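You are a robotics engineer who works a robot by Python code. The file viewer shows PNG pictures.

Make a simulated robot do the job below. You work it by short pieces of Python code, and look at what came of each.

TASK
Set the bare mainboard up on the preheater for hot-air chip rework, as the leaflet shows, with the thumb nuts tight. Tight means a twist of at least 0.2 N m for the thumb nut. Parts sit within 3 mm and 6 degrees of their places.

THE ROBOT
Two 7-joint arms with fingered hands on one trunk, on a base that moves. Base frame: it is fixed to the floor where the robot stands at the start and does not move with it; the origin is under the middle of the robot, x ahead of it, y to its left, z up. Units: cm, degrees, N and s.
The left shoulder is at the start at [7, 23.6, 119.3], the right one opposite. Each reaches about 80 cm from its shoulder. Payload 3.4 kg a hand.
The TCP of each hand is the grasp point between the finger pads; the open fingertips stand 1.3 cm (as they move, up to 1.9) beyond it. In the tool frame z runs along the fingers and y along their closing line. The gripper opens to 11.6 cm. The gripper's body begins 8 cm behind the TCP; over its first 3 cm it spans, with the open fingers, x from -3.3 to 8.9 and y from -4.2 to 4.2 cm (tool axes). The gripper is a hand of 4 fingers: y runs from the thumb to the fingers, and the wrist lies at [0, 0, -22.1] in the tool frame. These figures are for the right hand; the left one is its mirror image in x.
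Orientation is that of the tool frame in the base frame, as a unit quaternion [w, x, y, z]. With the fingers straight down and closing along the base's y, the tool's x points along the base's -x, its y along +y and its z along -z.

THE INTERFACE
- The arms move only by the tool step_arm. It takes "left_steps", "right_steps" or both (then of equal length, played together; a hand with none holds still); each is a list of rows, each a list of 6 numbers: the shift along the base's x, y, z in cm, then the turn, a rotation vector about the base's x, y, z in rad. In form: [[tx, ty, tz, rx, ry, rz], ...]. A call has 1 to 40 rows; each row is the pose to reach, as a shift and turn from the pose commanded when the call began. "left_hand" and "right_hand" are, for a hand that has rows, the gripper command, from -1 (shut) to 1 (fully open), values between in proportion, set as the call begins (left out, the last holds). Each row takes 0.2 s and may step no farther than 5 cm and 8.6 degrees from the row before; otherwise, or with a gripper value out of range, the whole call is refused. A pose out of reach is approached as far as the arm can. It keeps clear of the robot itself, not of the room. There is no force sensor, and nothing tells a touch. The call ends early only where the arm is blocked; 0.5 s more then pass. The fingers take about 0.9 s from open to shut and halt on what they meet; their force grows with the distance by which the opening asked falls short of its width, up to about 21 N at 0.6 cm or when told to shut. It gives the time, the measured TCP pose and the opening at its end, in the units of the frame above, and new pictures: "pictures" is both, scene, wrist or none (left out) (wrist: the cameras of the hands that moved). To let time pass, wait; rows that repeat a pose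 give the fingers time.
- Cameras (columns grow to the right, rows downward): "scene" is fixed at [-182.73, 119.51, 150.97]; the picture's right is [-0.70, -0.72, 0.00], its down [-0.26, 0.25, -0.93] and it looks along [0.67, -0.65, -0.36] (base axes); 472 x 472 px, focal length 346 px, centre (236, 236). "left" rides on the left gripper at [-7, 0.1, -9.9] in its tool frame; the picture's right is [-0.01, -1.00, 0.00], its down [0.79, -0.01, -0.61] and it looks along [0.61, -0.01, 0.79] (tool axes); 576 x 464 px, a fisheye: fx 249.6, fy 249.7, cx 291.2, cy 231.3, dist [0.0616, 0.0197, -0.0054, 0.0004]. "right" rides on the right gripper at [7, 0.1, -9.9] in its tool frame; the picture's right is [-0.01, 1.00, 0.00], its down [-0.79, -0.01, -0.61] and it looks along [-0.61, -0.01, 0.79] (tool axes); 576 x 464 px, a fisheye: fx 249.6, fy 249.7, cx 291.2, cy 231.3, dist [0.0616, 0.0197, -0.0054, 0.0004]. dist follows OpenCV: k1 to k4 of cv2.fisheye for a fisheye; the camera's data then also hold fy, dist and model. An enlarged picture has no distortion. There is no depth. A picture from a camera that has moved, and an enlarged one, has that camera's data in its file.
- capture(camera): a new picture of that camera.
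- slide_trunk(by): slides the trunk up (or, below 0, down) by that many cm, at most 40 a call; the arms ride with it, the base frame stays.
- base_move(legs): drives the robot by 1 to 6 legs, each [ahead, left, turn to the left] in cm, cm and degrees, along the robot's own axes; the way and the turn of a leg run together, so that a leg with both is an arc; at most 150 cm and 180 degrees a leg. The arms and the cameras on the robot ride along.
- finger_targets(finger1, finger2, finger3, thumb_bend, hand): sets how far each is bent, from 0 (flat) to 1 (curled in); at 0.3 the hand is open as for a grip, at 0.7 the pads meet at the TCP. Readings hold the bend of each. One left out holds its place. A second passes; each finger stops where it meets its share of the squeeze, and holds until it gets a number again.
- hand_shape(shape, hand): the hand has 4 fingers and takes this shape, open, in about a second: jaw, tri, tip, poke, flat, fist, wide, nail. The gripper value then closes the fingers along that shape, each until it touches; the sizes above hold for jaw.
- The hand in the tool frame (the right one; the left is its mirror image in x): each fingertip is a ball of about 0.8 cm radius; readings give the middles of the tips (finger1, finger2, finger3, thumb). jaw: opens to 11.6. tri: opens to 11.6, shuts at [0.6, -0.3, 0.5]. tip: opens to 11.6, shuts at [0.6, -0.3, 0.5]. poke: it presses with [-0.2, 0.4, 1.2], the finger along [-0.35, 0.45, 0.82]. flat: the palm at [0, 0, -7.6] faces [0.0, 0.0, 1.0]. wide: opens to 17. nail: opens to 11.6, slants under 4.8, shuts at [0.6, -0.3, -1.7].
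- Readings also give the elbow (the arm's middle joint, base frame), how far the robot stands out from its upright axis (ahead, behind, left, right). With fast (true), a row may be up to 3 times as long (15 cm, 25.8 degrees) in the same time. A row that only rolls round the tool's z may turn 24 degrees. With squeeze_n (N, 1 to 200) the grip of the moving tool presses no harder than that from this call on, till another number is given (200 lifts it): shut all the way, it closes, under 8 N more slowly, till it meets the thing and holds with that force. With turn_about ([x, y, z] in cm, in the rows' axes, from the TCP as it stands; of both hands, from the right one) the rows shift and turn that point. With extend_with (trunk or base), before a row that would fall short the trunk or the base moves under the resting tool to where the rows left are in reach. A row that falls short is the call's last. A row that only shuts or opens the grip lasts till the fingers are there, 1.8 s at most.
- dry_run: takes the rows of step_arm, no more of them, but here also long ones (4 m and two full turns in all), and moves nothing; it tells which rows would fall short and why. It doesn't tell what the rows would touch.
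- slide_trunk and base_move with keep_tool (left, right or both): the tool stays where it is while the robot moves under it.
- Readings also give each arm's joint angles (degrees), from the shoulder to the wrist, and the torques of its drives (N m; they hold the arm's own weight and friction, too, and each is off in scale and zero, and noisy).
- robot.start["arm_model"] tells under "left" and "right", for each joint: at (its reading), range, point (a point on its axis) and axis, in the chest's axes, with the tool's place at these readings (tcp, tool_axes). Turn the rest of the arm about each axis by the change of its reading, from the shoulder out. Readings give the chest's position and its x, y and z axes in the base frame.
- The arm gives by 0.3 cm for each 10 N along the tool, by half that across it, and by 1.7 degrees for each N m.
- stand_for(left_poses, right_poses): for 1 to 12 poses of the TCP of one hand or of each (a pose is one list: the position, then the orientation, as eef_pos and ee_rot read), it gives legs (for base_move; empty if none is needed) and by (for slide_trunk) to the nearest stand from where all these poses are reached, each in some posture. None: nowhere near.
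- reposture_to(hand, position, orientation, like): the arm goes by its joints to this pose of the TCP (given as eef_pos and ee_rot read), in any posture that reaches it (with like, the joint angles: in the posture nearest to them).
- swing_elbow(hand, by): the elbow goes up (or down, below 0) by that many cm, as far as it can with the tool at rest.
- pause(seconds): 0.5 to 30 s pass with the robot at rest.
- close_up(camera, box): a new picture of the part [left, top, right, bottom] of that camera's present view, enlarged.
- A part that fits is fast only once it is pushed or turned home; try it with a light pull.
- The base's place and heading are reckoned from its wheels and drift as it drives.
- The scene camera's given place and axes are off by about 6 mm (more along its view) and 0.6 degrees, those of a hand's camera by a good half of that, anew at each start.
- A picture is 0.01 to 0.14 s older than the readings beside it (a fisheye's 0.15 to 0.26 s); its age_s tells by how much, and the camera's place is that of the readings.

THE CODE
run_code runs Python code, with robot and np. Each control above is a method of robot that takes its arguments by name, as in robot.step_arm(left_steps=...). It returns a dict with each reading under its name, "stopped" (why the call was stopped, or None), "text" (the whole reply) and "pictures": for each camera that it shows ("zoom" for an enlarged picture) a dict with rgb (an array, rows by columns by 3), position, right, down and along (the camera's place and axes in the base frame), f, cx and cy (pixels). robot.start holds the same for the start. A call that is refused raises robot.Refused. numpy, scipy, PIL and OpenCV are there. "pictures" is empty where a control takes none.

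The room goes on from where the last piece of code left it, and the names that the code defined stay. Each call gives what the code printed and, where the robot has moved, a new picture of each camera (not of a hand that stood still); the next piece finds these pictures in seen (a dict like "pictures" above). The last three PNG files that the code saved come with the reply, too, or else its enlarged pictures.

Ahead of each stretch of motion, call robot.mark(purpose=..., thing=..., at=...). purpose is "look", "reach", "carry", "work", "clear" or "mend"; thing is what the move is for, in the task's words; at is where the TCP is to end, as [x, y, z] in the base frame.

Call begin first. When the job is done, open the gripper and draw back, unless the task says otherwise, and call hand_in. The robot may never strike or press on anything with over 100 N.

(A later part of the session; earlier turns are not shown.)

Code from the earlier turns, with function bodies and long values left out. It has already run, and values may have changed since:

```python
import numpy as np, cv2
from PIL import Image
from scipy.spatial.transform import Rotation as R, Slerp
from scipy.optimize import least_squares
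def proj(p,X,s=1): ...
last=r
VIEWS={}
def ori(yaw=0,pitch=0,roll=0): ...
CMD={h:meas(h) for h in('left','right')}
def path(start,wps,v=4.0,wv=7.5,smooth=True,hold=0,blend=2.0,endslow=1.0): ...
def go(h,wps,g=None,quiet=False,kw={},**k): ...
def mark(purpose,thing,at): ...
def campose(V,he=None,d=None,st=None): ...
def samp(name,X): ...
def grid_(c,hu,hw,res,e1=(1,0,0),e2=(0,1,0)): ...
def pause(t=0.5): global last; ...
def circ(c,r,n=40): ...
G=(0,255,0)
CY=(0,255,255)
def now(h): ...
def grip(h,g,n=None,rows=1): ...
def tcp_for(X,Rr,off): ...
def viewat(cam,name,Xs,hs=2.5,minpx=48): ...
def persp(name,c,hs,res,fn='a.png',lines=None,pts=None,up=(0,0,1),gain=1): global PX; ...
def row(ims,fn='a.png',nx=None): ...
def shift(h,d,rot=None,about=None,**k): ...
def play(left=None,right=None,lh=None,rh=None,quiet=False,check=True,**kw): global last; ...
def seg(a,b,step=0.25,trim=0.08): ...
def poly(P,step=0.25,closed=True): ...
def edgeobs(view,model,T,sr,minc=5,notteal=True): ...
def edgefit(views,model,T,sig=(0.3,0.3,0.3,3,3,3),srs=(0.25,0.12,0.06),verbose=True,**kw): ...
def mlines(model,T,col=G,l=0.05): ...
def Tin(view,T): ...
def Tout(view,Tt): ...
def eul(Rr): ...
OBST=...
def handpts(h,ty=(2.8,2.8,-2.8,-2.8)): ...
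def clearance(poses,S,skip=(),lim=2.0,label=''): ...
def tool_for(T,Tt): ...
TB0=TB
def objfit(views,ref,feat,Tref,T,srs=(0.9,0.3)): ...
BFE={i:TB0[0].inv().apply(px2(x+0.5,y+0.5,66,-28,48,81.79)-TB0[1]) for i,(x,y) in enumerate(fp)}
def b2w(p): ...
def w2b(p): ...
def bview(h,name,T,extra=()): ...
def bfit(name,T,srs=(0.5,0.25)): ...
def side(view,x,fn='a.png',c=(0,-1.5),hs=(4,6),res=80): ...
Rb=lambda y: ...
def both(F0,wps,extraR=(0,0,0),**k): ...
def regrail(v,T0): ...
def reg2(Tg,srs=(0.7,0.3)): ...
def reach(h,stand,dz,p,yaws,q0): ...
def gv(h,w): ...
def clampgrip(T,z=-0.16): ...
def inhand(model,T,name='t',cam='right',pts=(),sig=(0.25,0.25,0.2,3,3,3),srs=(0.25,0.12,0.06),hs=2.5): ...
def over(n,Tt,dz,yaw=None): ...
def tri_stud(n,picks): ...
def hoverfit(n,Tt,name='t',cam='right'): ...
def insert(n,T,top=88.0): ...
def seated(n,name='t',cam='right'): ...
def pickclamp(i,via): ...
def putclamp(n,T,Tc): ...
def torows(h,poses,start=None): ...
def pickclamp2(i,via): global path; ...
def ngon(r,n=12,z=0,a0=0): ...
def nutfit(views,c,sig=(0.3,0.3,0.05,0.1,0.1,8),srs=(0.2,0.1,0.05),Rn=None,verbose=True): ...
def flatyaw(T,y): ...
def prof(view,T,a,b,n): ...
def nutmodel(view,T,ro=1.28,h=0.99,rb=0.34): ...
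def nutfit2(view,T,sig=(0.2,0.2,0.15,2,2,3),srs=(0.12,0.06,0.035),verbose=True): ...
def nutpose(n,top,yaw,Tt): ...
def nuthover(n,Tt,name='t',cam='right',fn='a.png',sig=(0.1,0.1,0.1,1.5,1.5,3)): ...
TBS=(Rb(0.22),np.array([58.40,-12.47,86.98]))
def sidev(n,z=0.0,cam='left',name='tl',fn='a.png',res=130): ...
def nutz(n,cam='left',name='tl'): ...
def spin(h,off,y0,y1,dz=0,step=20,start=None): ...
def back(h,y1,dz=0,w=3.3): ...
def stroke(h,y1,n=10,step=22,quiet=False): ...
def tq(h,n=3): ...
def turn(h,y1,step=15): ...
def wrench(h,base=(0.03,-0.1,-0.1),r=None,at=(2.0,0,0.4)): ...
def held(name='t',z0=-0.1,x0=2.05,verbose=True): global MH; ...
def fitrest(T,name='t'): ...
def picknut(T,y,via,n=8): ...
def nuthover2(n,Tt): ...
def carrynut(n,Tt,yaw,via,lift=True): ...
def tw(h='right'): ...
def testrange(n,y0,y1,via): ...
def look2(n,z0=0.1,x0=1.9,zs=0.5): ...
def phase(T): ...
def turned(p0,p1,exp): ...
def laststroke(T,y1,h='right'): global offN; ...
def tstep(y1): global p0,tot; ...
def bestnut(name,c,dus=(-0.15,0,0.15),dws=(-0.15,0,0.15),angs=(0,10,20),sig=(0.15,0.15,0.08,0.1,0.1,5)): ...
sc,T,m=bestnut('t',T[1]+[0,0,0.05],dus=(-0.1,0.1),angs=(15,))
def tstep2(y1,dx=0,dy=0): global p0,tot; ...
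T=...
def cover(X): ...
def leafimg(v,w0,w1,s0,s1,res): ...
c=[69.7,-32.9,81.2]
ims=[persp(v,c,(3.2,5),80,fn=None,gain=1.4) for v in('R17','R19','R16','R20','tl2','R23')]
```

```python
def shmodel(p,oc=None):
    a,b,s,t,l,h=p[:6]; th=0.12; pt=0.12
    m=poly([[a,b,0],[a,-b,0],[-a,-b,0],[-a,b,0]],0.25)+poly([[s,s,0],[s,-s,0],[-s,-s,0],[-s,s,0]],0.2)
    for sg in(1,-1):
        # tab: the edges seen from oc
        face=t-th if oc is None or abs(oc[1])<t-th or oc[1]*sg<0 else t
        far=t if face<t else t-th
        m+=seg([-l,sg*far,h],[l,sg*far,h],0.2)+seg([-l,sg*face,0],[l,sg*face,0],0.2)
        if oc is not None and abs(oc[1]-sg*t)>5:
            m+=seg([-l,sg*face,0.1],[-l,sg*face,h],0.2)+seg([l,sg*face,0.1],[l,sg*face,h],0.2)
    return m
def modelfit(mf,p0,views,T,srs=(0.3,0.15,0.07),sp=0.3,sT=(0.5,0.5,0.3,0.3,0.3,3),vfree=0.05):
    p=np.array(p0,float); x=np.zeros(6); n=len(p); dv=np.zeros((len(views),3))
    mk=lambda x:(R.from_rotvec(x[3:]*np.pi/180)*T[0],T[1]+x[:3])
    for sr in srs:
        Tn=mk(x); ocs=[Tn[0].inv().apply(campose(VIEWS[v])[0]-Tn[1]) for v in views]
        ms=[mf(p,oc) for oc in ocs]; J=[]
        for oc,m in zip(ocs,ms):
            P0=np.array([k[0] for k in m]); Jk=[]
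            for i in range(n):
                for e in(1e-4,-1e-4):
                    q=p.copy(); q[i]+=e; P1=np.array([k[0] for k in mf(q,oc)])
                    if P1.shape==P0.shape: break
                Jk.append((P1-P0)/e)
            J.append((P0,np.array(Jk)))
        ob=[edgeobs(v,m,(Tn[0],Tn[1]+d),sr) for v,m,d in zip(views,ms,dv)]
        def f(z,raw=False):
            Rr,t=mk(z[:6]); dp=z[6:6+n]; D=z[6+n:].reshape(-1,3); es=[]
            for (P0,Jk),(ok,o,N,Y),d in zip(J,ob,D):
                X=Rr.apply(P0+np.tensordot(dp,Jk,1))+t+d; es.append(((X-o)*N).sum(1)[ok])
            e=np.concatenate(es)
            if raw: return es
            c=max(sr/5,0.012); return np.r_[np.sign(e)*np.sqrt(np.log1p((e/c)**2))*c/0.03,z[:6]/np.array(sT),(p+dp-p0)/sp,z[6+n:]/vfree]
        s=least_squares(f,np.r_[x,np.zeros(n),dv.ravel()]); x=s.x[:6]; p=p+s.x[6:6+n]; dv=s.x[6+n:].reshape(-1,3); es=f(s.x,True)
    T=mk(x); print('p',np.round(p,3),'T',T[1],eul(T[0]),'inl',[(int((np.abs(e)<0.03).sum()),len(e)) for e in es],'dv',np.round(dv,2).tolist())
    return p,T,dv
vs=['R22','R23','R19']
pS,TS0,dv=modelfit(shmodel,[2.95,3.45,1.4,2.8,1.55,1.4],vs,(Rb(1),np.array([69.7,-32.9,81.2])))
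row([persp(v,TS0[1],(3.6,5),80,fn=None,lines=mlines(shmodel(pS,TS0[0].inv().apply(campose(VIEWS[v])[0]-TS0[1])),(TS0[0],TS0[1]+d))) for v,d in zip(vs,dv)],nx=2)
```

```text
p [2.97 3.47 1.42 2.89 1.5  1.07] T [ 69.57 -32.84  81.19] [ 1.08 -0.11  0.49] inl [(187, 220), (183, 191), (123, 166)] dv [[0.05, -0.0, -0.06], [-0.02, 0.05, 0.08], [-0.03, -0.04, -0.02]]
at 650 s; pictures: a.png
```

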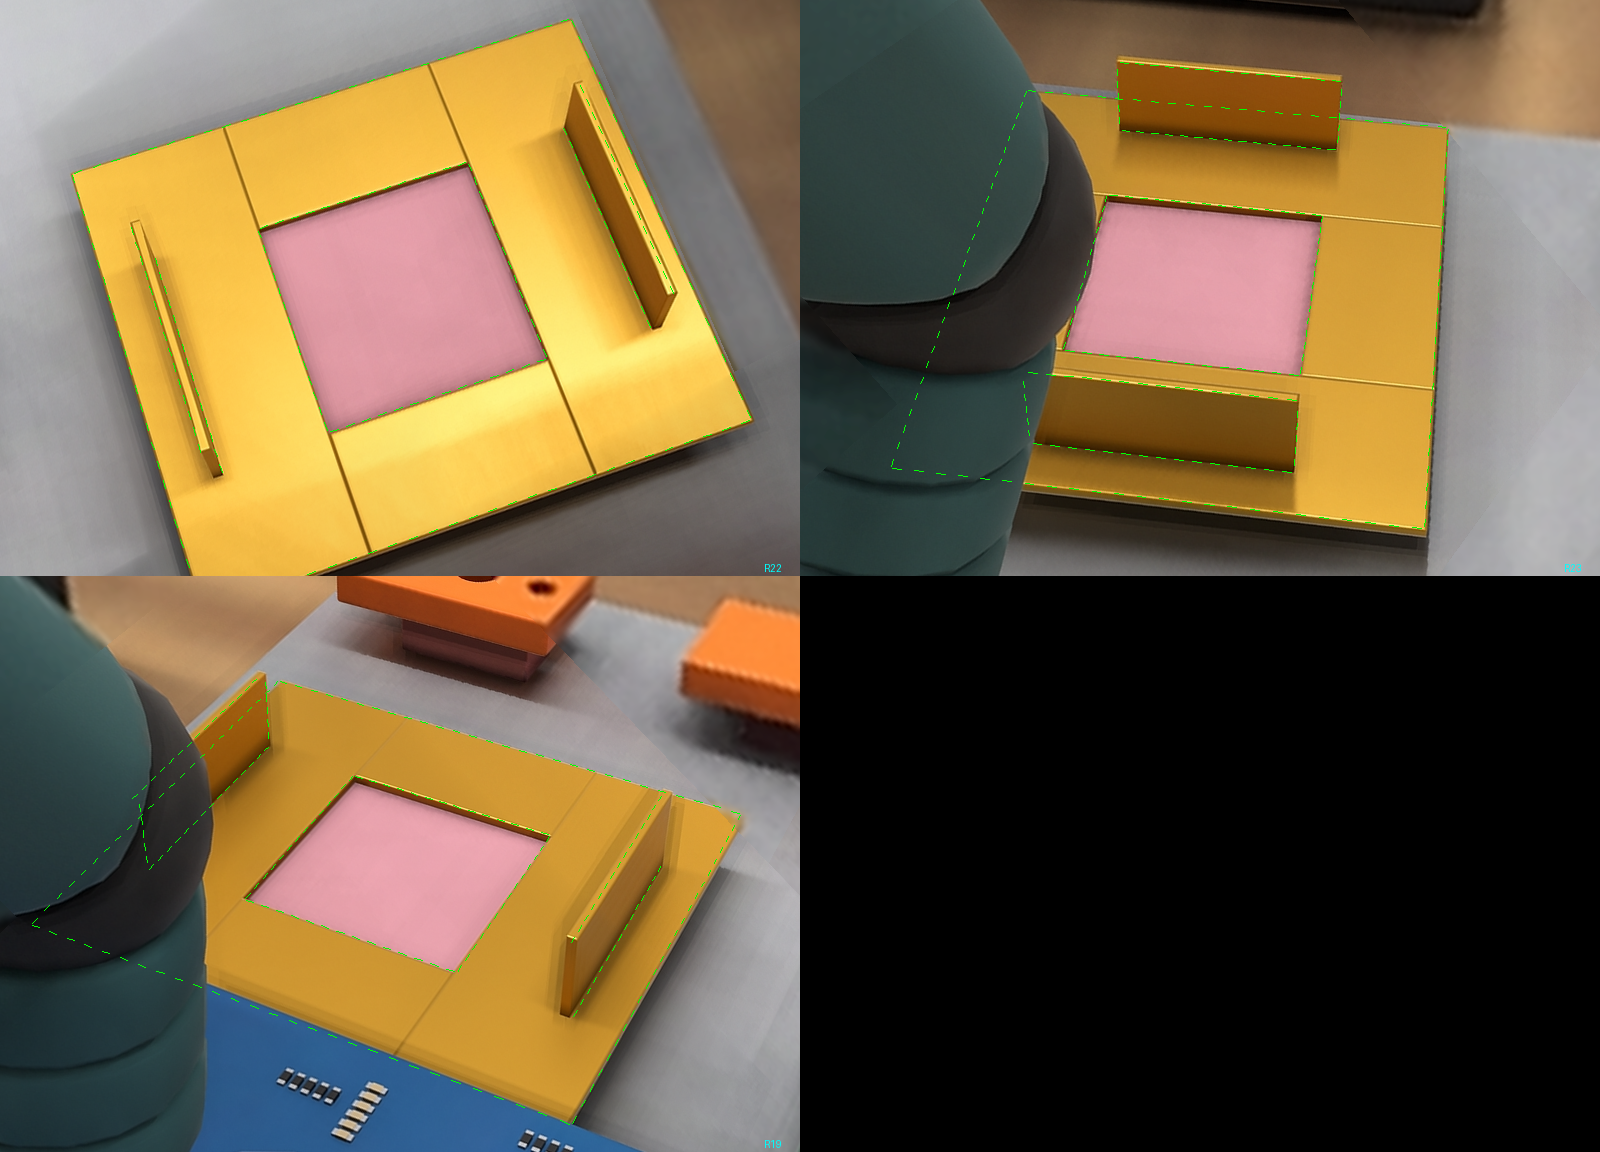

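```python
pS=np.array([2.98,3.48,1.42,2.89,1.5,1.17]); TS0=(Rb(1.08),TS0[1])
OBST['nNL']=([51.6,-2.6,87],[54.3,0.1,89])
P,Q=CMD['right']; Rg=ori(181,7); PS=np.array([1.9,0,1.17]); g=tcp_for(TS0[1],Rg,PS); print(g)
via=[(P+[0,0,3.2],ori(55,4)),([60,-12,92.8],ori(100,5)),([66,-26,92.3],ori(150,6)),(g+[0,0,5.5],ori(177,7)),(g+[0,0,2.5],Rg)]
ps=path(CMD['right'],via,v=3.4,wv=8.0,blend=1.5,endslow=1.5); print(len(ps))
cl=clearance(ps[4:]+[(g,Rg)],handpts('right',(4.3,4.3,-4.3,-4.3)),lim=2)
t=robot.dry_run(right_steps=torows('right',ps))['text']; print(t[:200])
assert 'every row' in t and min(v[0] for k,v in cl.items() if k!='table')>0.7
mark('clear','thumb nut',P+[0,0,3])
grip('right',gv('right',3.4))
mark('reach','shield',g)
play(right=ps[:4],quiet=True) if False else None
play(right=ps,rh=gv('right',7.0)); pause(0.5)
def fitshield(name,T,cam='right',sig=(0.3,0.3,0.2,0.3,0.3,2),srs=(0.3,0.15,0.07),extra=()):
    viewat(cam,name,[T[1]+T[0].apply(x) for x in([0,0,0],[2,2.5,0],[2,-2.5,0],[-2,2.5,0],[-2,-2.5,0])]+list(extra),hs=2.5)
    m=shmodel(pS,T[0].inv().apply(campose(VIEWS[name])[0]-T[1])); T=edgefit(name,m,T,sig=sig,srs=srs); print('shield',T[1],eul(T[0]),'in tool',Tin(name,T)[1]); return T,m
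T,m=fitshield('t',TS0); persp('t',T[1],(4,5.5),90,fn='a.png',lines=mlines(m,T))
```

```text
[ 67.83 -32.87  82.59]
20
 clearances (cm,row): {'sFR': (1.61, 11), 'nFR': (0.38, 11), 'railR': (1.36, 16), 'pre': (1.68, 16), 'table': (1.01, 16)}
every row is in reach
right fingertips at the last pose, as now bent (base frame): [[76.9, 12.1, 84.5], [73.2, 10.9, 85.0], [72.6, 11.7, 85.1], [74.8, 14.8, 84.6]]
Traceback (most recent call last):
  File "code234", line 9, in <module>
    assert 'every row' in t and min(v[0] for k,v in cl.items() if k!='table')>0.7
           ^^^^^^^^^^^^^^^^^^^^^^^^^^^^^^^^^^^^^^^^^^^^^^^^^^^^^^^^^^^^^^^^^^^^^^
AssertionError
at 650 s; pictures: scene
```

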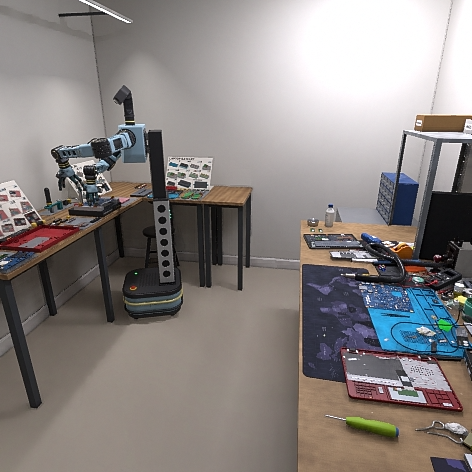

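```python
via=[(P+[0,0,3.2],ori(55,4)),([60,-12,92.8],ori(100,5)),([65.5,-27,92.8],ori(150,6)),(g+[0,0,8],ori(175,7)),(g+[0,0,2.5],Rg)]
ps=path(CMD['right'],via,v=3.4,wv=8.0,blend=1.5,endslow=1.5); print(len(ps))
cl=clearance(ps[4:]+[(g,Rg)],handpts('right',(4.3,4.3,-4.3,-4.3)),lim=2)
assert min(v[0] for k,v in cl.items() if k!='table')>0.9
mark('clear','thumb nut',P+[0,0,3])
grip('right',gv('right',7.0))
mark('reach','shield',g)
play(right=ps); pause(0.5)
def fitshield(name,T,cam='right',sig=(0.3,0.3,0.2,0.3,0.3,2),srs=(0.3,0.15,0.07),extra=()):
    viewat(cam,name,[T[1]+T[0].apply(x) for x in([0,0,0],[2,2.5,0],[2,-2.5,0],[-2,2.5,0],[-2,-2.5,0])]+list(extra),hs=2.5)
    m=shmodel(pS,T[0].inv().apply(campose(VIEWS[name])[0]-T[1])); T=edgefit(name,m,T,sig=sig,srs=srs); print('shield',T[1],eul(T[0]),'in tool',Tin(name,T)[1]); return T,m
T,m=fitshield('t',TS0); persp('t',T[1],(4,5.5),90,fn='a.png',lines=mlines(m,T))
```

```text
21
 clearances (cm,row): {'nFR': (1.79, 11), 'railR': (1.36, 17), 'pre': (1.68, 17), 'table': (1.01, 17)}
grip 6.84 [[1.92, 4.33, 0.35], [-1.87, 4.18, 0.47], [-1.87, -4.25, 0.48], [1.79, -4.24, 0.45]] [0.46, 0.47, 0.47, 0.46] None
t=656.7 right: p=[ 67.94 -33.15  85.33] ypr=[-178.84    7.     -0.03] dcmd=[ 0.11 -0.27  0.24] drot=[0.03 0.   0.16] w=6.9 q=[49.5, 62.3, -87.6, 107.6, -112.8, 67.0, -21.2] tq=[8.68, 3.41, 5.23, 1.46, 0.15, -0.04, -0.14] stop=None
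edgefit dx [ 0.02  0.04  0.01 -0.09  0.18  0.26] +- [0.01 0.   0.02 0.19 0.18 0.12] inl 213/220/220 rms 0.013
shield [ 69.59 -32.8   81.2 ] [ 1.34  0.18 -0.08] in tool [ 2.13 -0.14  3.78]
at 657 s; pictures: scene, right, a.png
```

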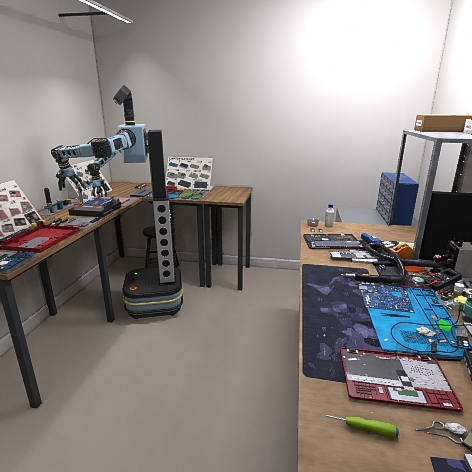

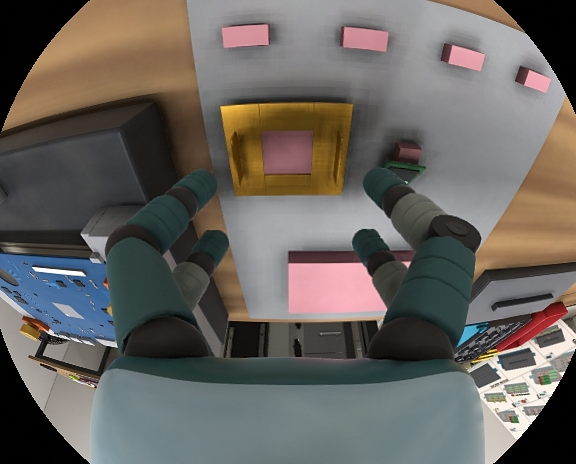

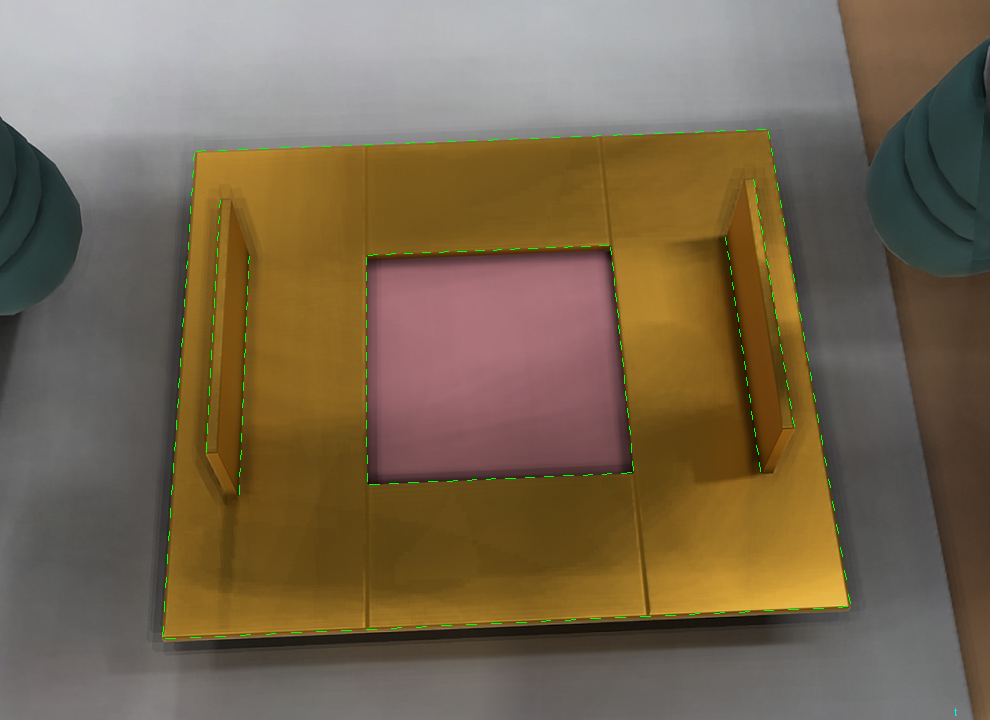

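```python
P,Q=CMD['right']; Tt=Tin('t',T); X=P+Q.apply(Tt[1]); Rg=ori(181.2,7); PS=np.array([2.0,0,1.17]); g=X-Rg.apply(PS)
go('right',[(g+[0,0,1.2],Rg),(g,Rg)],v=1.0,blend=0.5,endslow=1.5); pause(0.5)
T,m=fitshield('t',T); persp('t',T[1],(4,5.5),90,fn='a.png',lines=mlines(m,T)); print(last['right_fingertips'])
side('t',1.9,fn='b.png',c=(0,0.3),hs=(2,6),res=110)
```

```text
t=659.0 right: p=[ 67.66 -33.1   82.72] ypr=[-178.84    7.     -0.03] dcmd=[ 0.02 -0.35  0.24] drot=[ 0.03  0.   -0.04] w=6.9 q=[47.2, 59.6, -88.7, 103.5, -114.7, 64.1, -21.5] tq=[8.17, 3.89, 5.02, 1.28, 0.12, -0.1, -0.04] stop=None
edgefit dx [-0.11  0.02  0.01  0.05  0.05 -0.04] +- [0.01 0.   0.01 0.18 0.16 0.13] inl 201/219/220 rms 0.011
shield [ 69.48 -32.78  81.22] [ 1.3   0.23 -0.03] in tool [ 2.1  -0.02  1.13]
[[1.92, 4.33, 0.35], [-1.91, 4.22, 0.5], [-1.92, -4.29, 0.45], [1.79, -4.24, 0.45]]
at 659 s; pictures: scene, right, a.png, b.png
```

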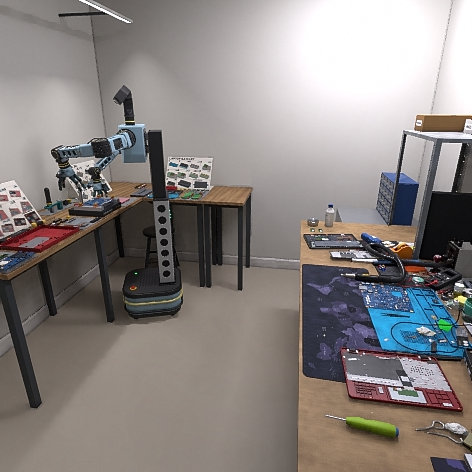

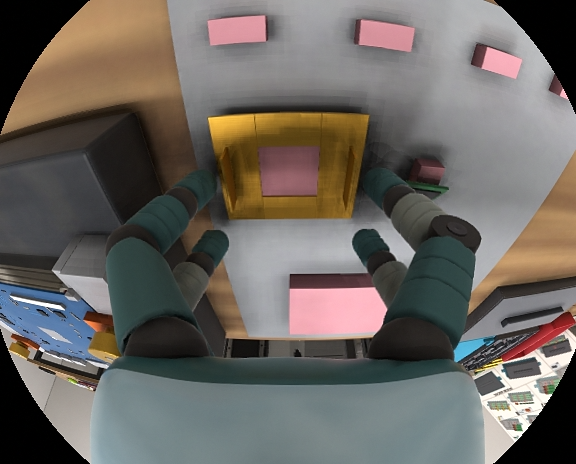

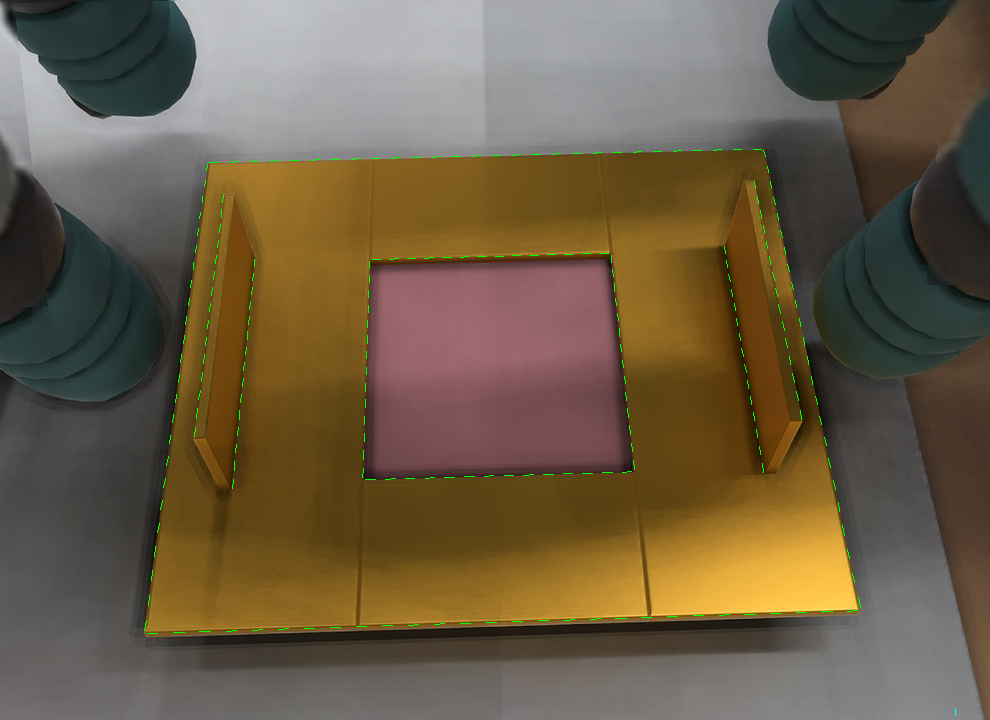

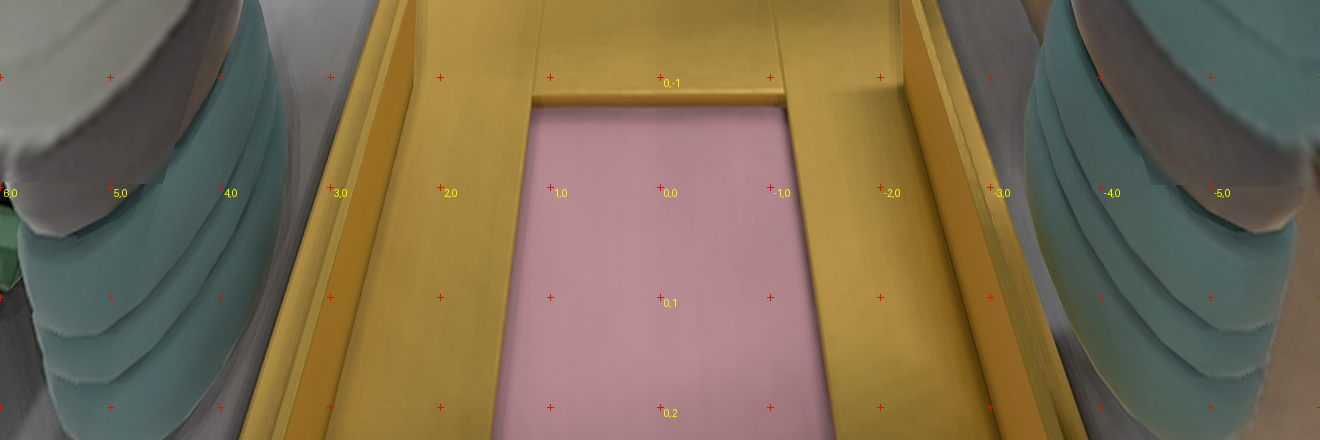

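```python
grip('right',-1,7); pause(0.7); print(last['right_fingertips'])
T,m=fitshield('t',T,sig=(0.2,0.2,0.2,2,2,2)); persp('t',T[1],(4,5.5),90,fn='a.png',lines=mlines(m,T))
```

```text
grip 4.14 [[1.87, 3.57, 0.51], [-1.96, 1.41, 0.45], [-1.88, -1.33, 0.49], [1.82, -3.7, 0.4]] [0.5, 0.66, 0.66, 0.5] None
[[1.92, 3.58, 0.39], [-1.84, 0.56, 0.48], [-1.86, -0.62, 0.39], [1.74, -3.5, 0.41]]
edgefit dx [ 0.01 -0.02  0.02  0.17 -0.01  0.04] +- [0.01 0.   0.01 0.23 0.2  0.14] inl 195/212/220 rms 0.013
shield [ 69.49 -32.8   81.24] [1.34 0.21 0.14] in tool [2.1  0.05 1.08]
at 662 s; pictures: scene, right, a.png
```

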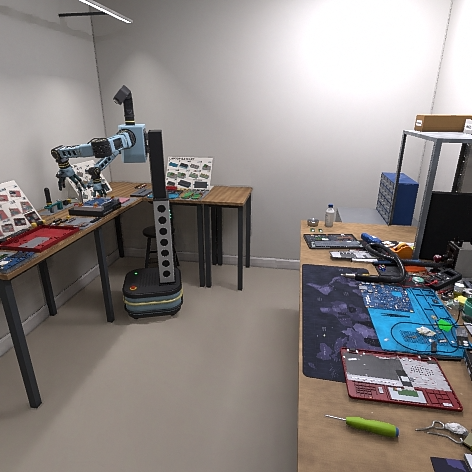

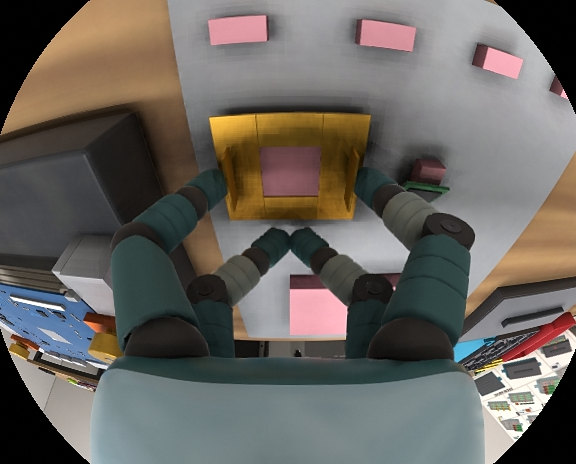

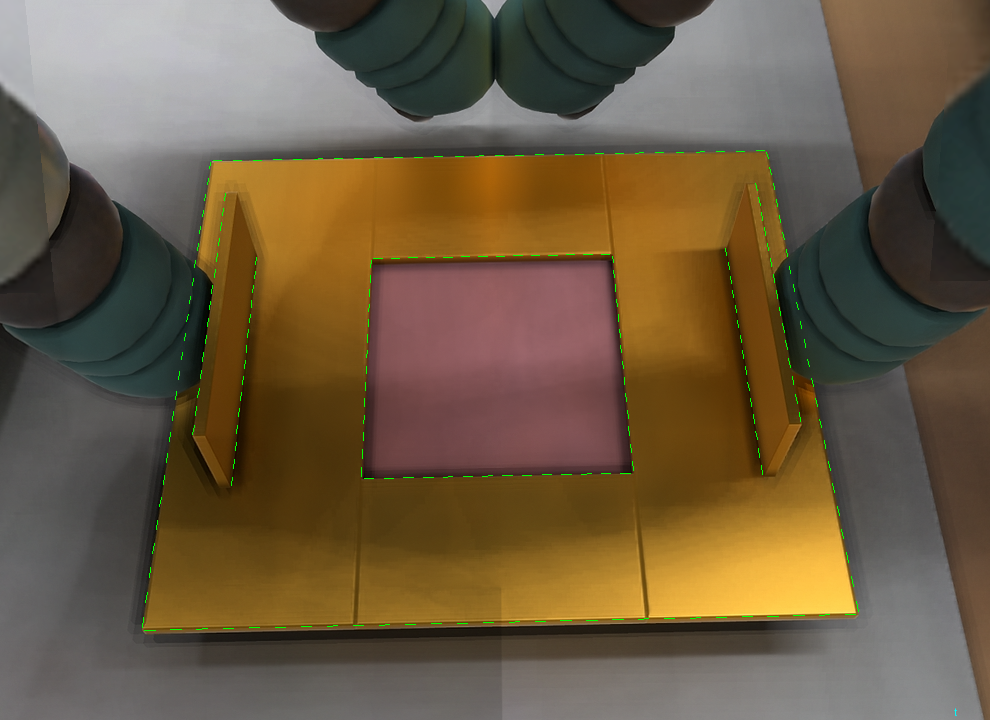

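```python
Tt=Tin('t',T); P,Q=CMD['right']
mark('carry','shield',tool_for((TBS[0],TBS[1]+[0,0,0.15]),Tt)[0])
go('right',[(P+[0,0,2.0],Q)],v=0.8); pause(0.5); print(last['right_fingertips'])
T,m=fitshield('t',Tout(now('right'),Tt),sig=(0.2,0.2,0.2,3,3,2)); persp('t',T[1],(4,5.5),90,fn='a.png',lines=mlines(m,T)); Tt=Tin('t',T)
```

```text
t=663.8 right: p=[ 67.57 -32.95  84.53] ypr=[-178.84    6.97   -0.13] dcmd=[-0.07 -0.2   0.05] drot=[ 0.13 -0.03 -0.05] w=3.5 q=[48.4, 61.7, -87.7, 107.0, -113.8, 66.2, -20.9] tq=[8.91, 4.68, 5.44, 2.02, 0.17, 0.0, -0.14] stop=None
[[1.82, 3.54, 0.39], [-1.84, 0.56, 0.48], [-1.86, -0.62, 0.39], [1.75, -3.48, 0.32]]
edgefit dx [-0.01 -0.02 -0.05  0.18 -0.18 -0.09] +- [0.01 0.   0.01 0.24 0.19 0.14] inl 171/197/220 rms 0.012
shield [ 69.62 -32.95  83.17] [ 1.21 -0.02  0.23] in tool [2.1  0.07 1.12]
at 664 s; pictures: scene, right, a.png
```

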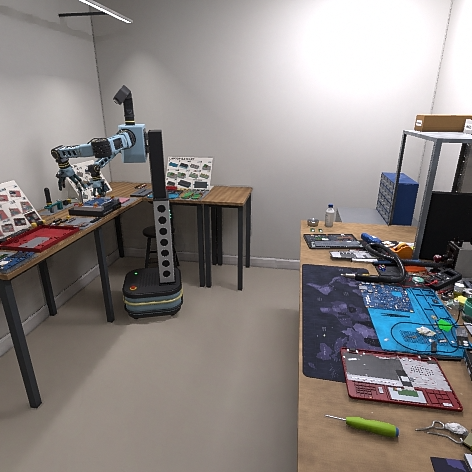

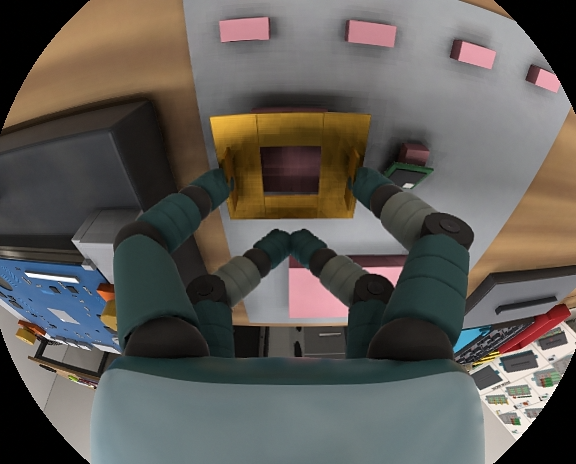

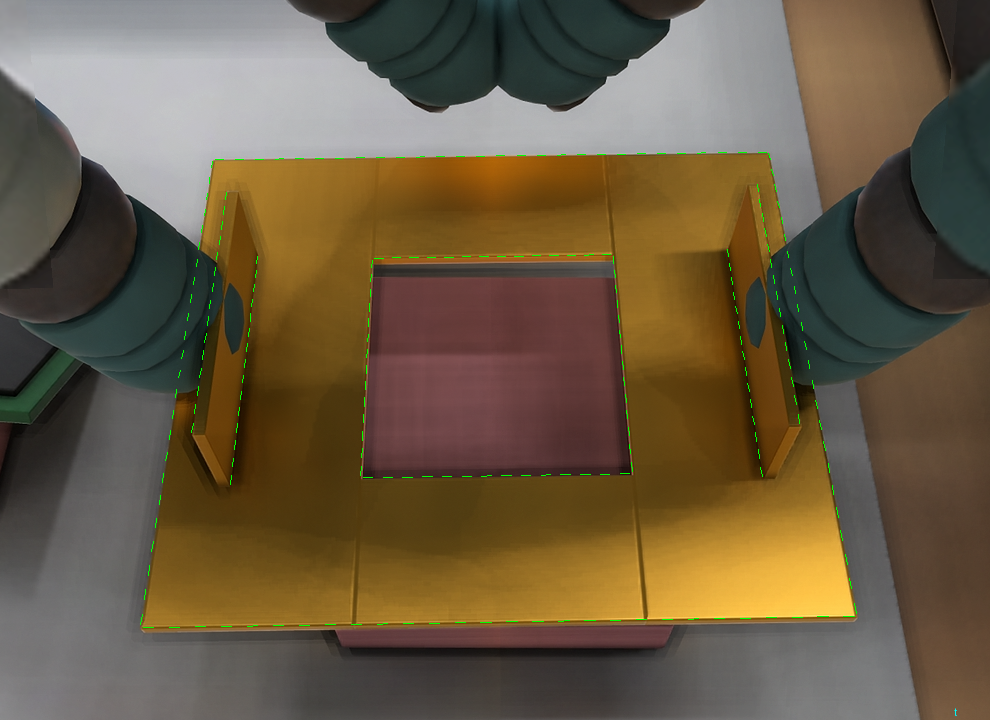

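```python
TSG=(Rb(0.6),TBS[1]+[0,0,0.15]); print(TBS[1],eul(TBS[0]))
Rg=ori(181.2-1.21+0.6,7)
def at_(X,Rr=Rg): return (np.array(X,float)-Rr.apply(Tt[1]),Rr)
ps=path(CMD['right'],[at_([69.3,-33,90.6]),at_([61,-20,90.8]),at_(TSG[1]+[0,0,3.2]),at_(TSG[1]+[0,0,1.3])],v=2.8,blend=2.0,endslow=1.5)
S=np.array([[*(Tt[1]+Tt[0].apply([x,y,-0.3])),0.4] for x in np.linspace(-2.7,2.7,5) for y in np.linspace(-3.2,3.2,5)])
clearance(ps,S,lim=2,label='shield'); clearance(ps,handpts('right',(3.6,0.6,-0.6,-3.6)),lim=2)
play(right=ps); pause(0.5)
def regboard(name):
    VIEWS[name]['d']=np.zeros(6); Tb=objfit([name],'R14',BFE,TB0,TBS,srs=(0.5,0.25)); print('board seen at',Tb[1]-TBS[1],eul(Tb[0])); return Tb
T,m=fitshield('t',Tout(now('right'),Tt),sig=(0.2,0.2,0.2,3,3,2),extra=[TBS[1]+x for x in([5,5,0],[6,-3,0],[0,-6,0],[-6,-3,0],[0,8,0],[-5,5,0],[6,-8,0],[-5,-7,0])])
Tb=regboard('t'); print('shield in board frame',Tb[0].inv().apply(T[1]-Tb[1]),eul(Tb[0].inv()*T[0]))
pad=poly([[1.3,1.3,0],[1.3,-1.3,0],[-1.3,-1.3,0],[-1.3,1.3,0]])
persp('t',T[1],(4,5.5),90,fn='a.png',lines=mlines(m,T)+mlines(pad,Tb,col=CY))
viewat('left','tl',[T[1]],hs=5,minpx=30); persp('tl',T[1]-[0,0,0.6],(4,5),100,fn='b.png',gain=1.3)
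```

```text
[ 58.4  -12.47  86.98] [0.22 0.   0.  ]
shield clearances (cm,row): {'sFR': (0.97, 7), 'nFR': (0.98, 5), 'pin1': (1.07, 14), 'pin2': (1.08, 14)}
 clearances (cm,row): {'nFR': (1.55, 6), 'sFR': (1.7, 6)}
t=667.8 right: p=[ 56.31 -12.54  89.98] ypr=[-179.46    7.22   -0.06] dcmd=[-0.13 -0.12  0.18] drot=[ 0.06  0.22 -0.05] w=3.5 q=[52.7, 26.5, -88.7, 108.0, -119.7, 84.1, 12.3] tq=[9.46, -0.06, 5.46, 2.6, 0.15, -0.18, -0.14] stop=None
edgefit dx [ 0.06  0.01  0.02 -1.24 -2.48  0.3 ] +- [0.01 0.01 0.02 0.5  0.42 0.26] inl 88/102/220 rms 0.012
shield [ 58.29 -12.41  88.54] [ 1.09 -2.29 -1.08] in tool [2.16 0.06 1.1 ]
objfit 20/21 rms 0.007
board seen at [-0.09  0.06  0.04] [ 0.71  0.06 -0.08]
shield in board frame [-0.02  0.    1.52] [ 0.38 -2.35 -1.  ]
at 668 s; pictures: scene, right, a.png, b.png
```

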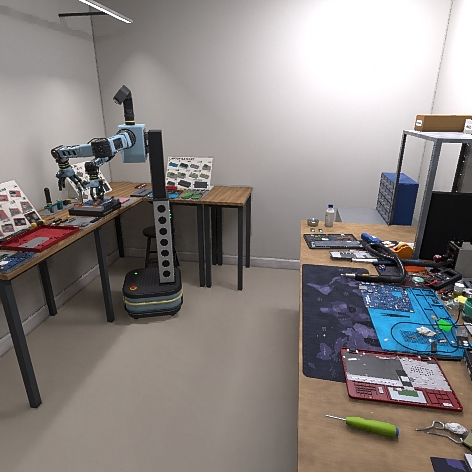

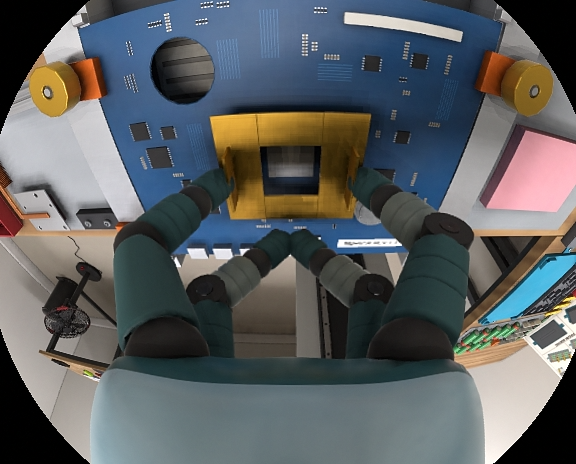

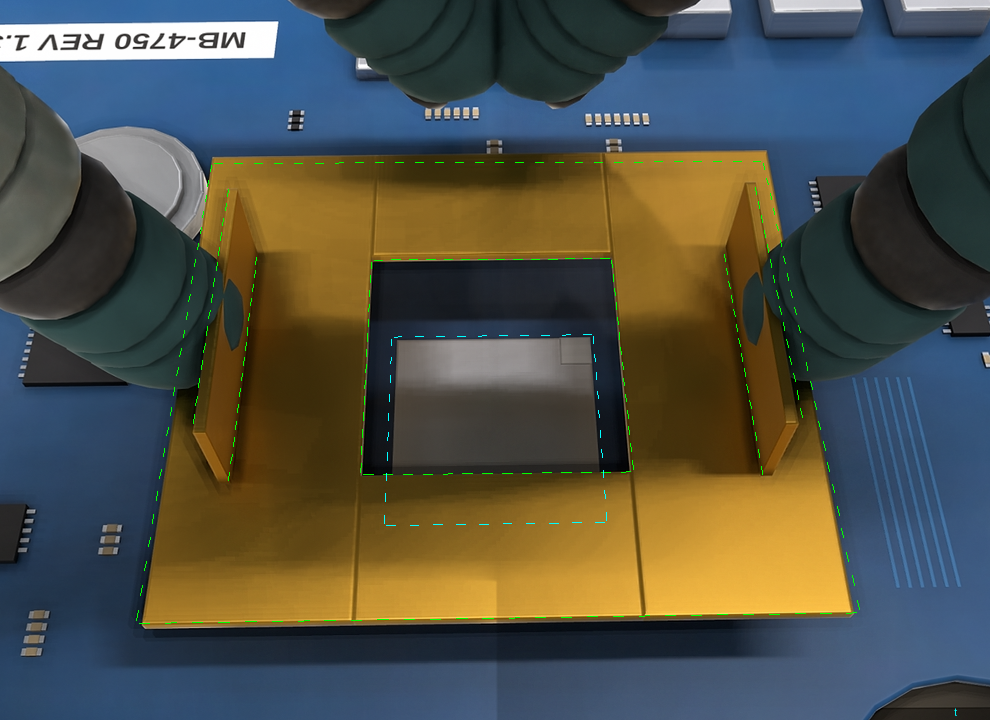

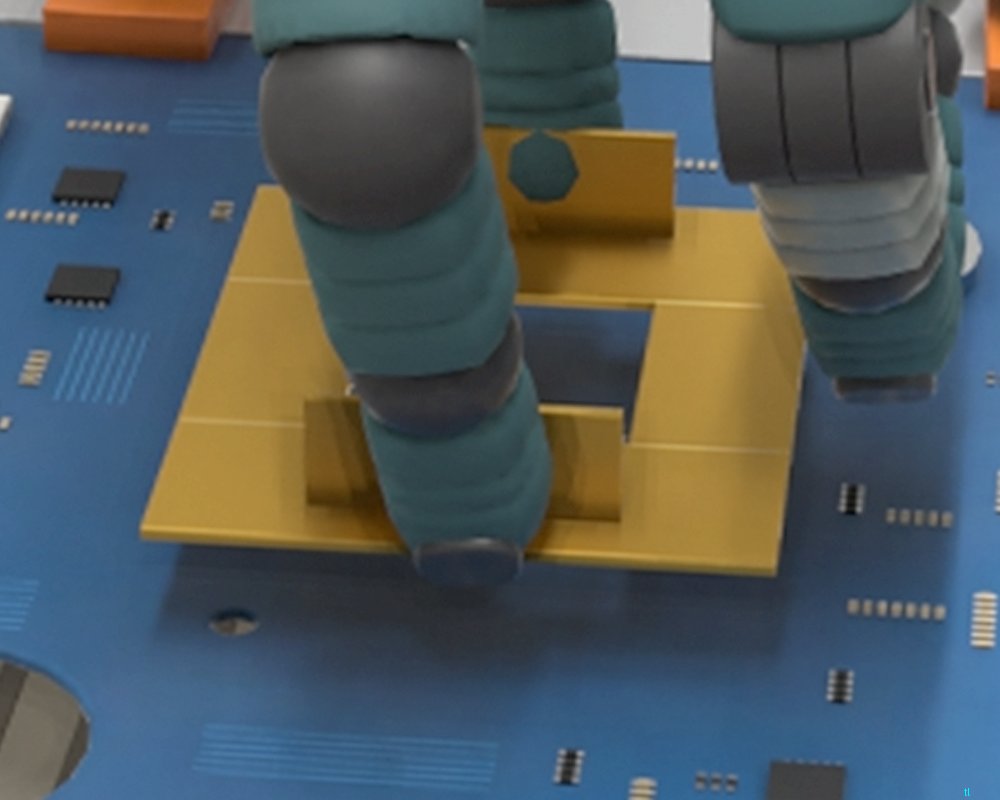

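```python
def refit(name,T):
    m=shmodel(pS,T[0].inv().apply(campose(VIEWS[name])[0]-T[1])); T=edgefit(name,m,T,sig=(0.15,0.15,0.15,1.5,1.5,1.5),srs=(0.15,0.08,0.05),notteal=False); print('shield',T[1],eul(T[0]),'in tool',Tin(name,T)[1]); return T,m
T,m=refit('t',Tout('t',Tt)); print('shield in board frame',Tb[0].inv().apply(T[1]-Tb[1]),eul(Tb[0].inv()*T[0]))
pad=poly([[1.25,1.25,0],[1.25,-1.25,0],[-1.25,-1.25,0],[-1.25,1.25,0]])
persp('t',T[1],(4,5.5),90,fn='a.png',lines=mlines(m,T)+mlines(pad,Tb,col=CY))
holes=[(circ(TBS[1]+Rb(0.6).apply(h),0.22),G) for h in([2.2,2.7,0],[-2.2,-2.7,0])]
bview('left','tl',TBS,extra=[T[1]]); Tbl=objfit(['tl'],'R14',BFE,TB0,TBS,srs=(0.5,0.25)); Tl,ml=refit('tl',(T[0],T[1]-Tb[1]+Tbl[1]))
print('left: shield in board frame',Tbl[0].inv().apply(Tl[1]-Tbl[1]),eul(Tbl[0].inv()*Tl[0]))
holes=[(circ(Tbl[1]+Tbl[0].apply(h),0.22),CY) for h in([2.2,2.7,0],[-2.2,-2.7,0])]
persp('tl',T[1]-[0,0,0.6],(4,5),100,fn='b.png',gain=1.3,lines=mlines(ml,Tl)+holes)
```

```text
edgefit dx [ 0.01  0.   -0.02 -0.36  0.18  0.12] +- [0.01 0.   0.01 0.23 0.19 0.14] inl 186/213/220 rms 0.012
shield [ 58.23 -12.42  88.5 ] [ 0.88  0.35 -0.16] in tool [2.11 0.07 1.14]
shield in board frame [-0.08 -0.01  1.49] [ 0.18  0.29 -0.08]
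objfit 15/15 rms 0.011
edgefit dx [-0.04  0.17  0.04  0.13 -0.15  0.01] +- [0.01 0.07 0.04 0.13 0.2  0.13] inl 138/158/240 rms 0.013
shield [ 58.27 -12.22  88.47] [ 0.9   0.2  -0.03] in tool [26.43 -4.64 23.47]
left: shield in board frame [-0.12  0.17  1.53] [ 0.25  0.33 -0.2 ]
at 668 s; pictures: a.png, b.png
```

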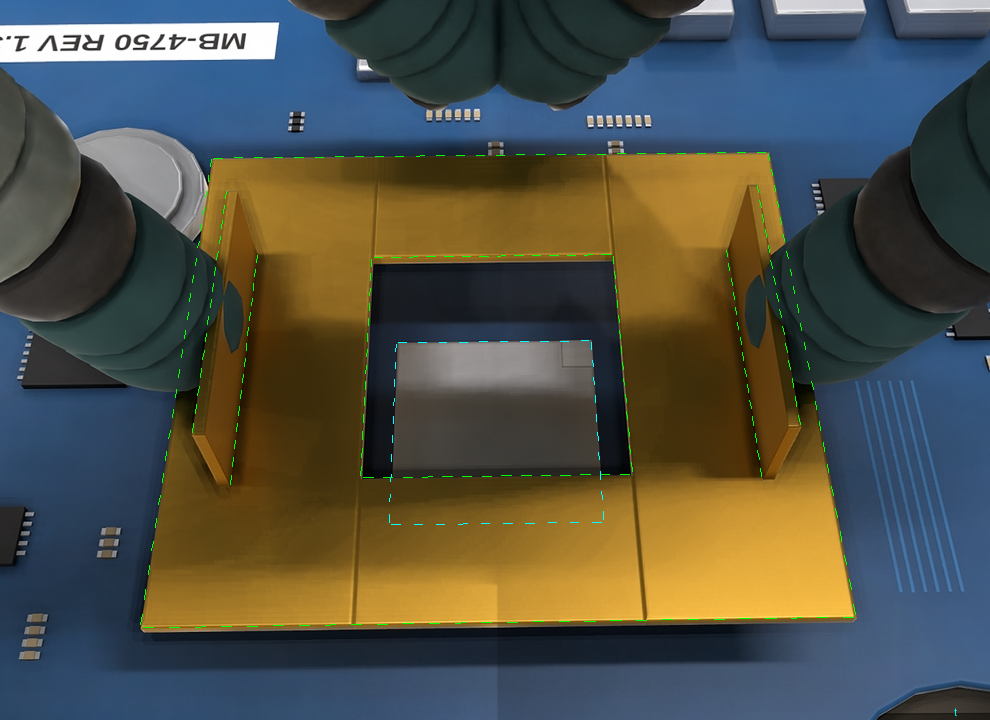

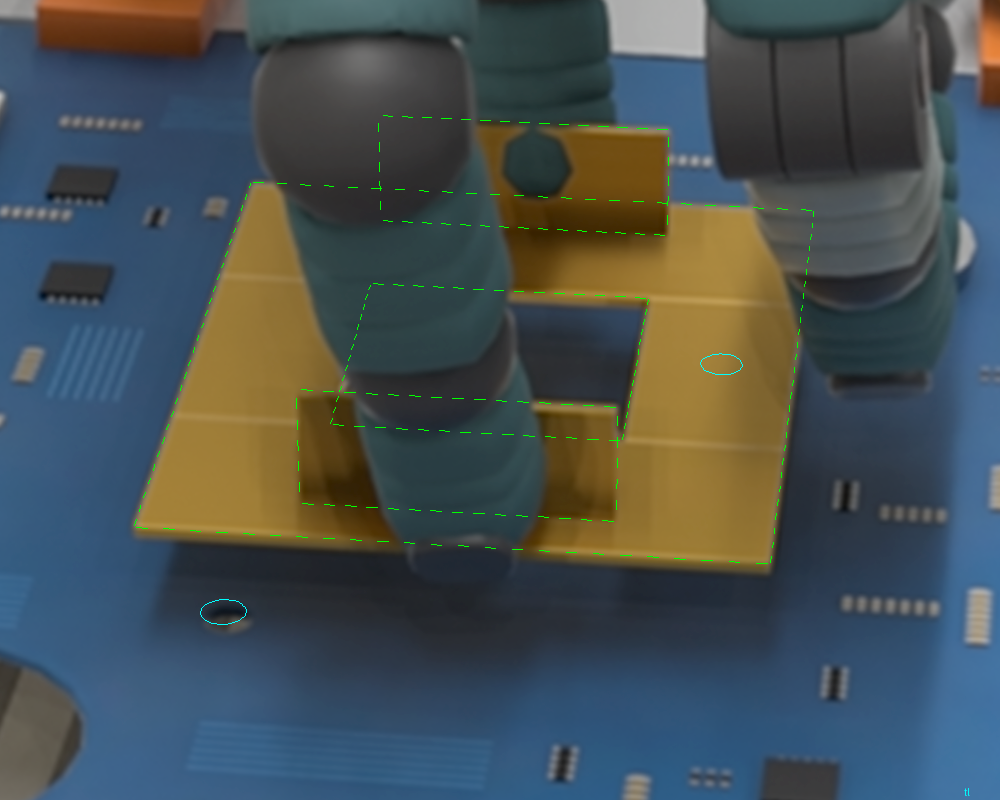

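```python
def shcheck(T0):
    T,m=fitshield('t',T0,sig=(0.1,0.1,0.1,1,1,1),srs=(0.05,),extra=[TBS[1]+x for x in([5,5,0],[6,-3,0],[0,-6,0],[-6,-3,0],[0,8,0],[-5,5,0],[6,-8,0],[-5,-7,0])])
    Tb=regboard('t'); T,m=refit('t',T0); print('>>> shield in board frame',Tb[0].inv().apply(T[1]-Tb[1]),eul(Tb[0].inv()*T[0]))
    persp('t',T[1],(4,5.5),90,fn='a.png',lines=mlines(m,T)+mlines(pad,Tb,col=CY))
    viewat('left','tl',[T[1]],hs=5,minpx=30); persp('tl',T[1]-[0,0,0.3],(3.5,5),100,fn='b.png',gain=1.3); return T,Tb
Tt=Tin('t',T)
go('right',[shift('right',[0.09,0.0,-0.8],rot=[0,-0.3,-0.18],about=CMD['right'][0]+CMD['right'][1].apply(Tt[1]))],v=0.4); pause(0.5)
T,Tb=shcheck(Tout(now('right'),Tt))
```

```text
t=669.7 right: p=[ 56.42 -12.65  89.09] ypr=[-179.34    6.71   -0.14] dcmd=[-0.11 -0.23  0.1 ] drot=[0.14 0.01 0.23] w=3.5 q=[52.3, 26.6, -89.3, 107.2, -120.7, 83.2, 11.9] tq=[9.59, 0.02, 4.74, 2.5, 0.03, -0.21, -0.09] stop=None
edgefit dx [ 0.01  0.    0.03 -0.1  -0.28  0.05] +- [0.01 0.01 0.02 0.46 0.3  0.24] inl 117/122/220 rms 0.012
shield [ 58.33 -12.59  87.64] [ 0.98 -0.31 -0.24] in tool [2.12 0.06 1.11]
objfit 18/20 rms 0.006
board seen at [-0.16  0.02 -0.08] [ 0.74  0.1  -0.03]
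edgefit dx [-0.    0.   -0.    0.01 -0.03 -0.06] +- [0.01 0.   0.01 0.23 0.19 0.14] inl 192/214/220 rms 0.012
shield [ 58.32 -12.59  87.61] [ 0.87 -0.06 -0.12] in tool [2.11 0.06 1.14]
>>> shield in board frame [ 0.07 -0.15  0.71] [ 0.13 -0.16 -0.09]
at 670 s; pictures: scene, right, a.png, b.png
```

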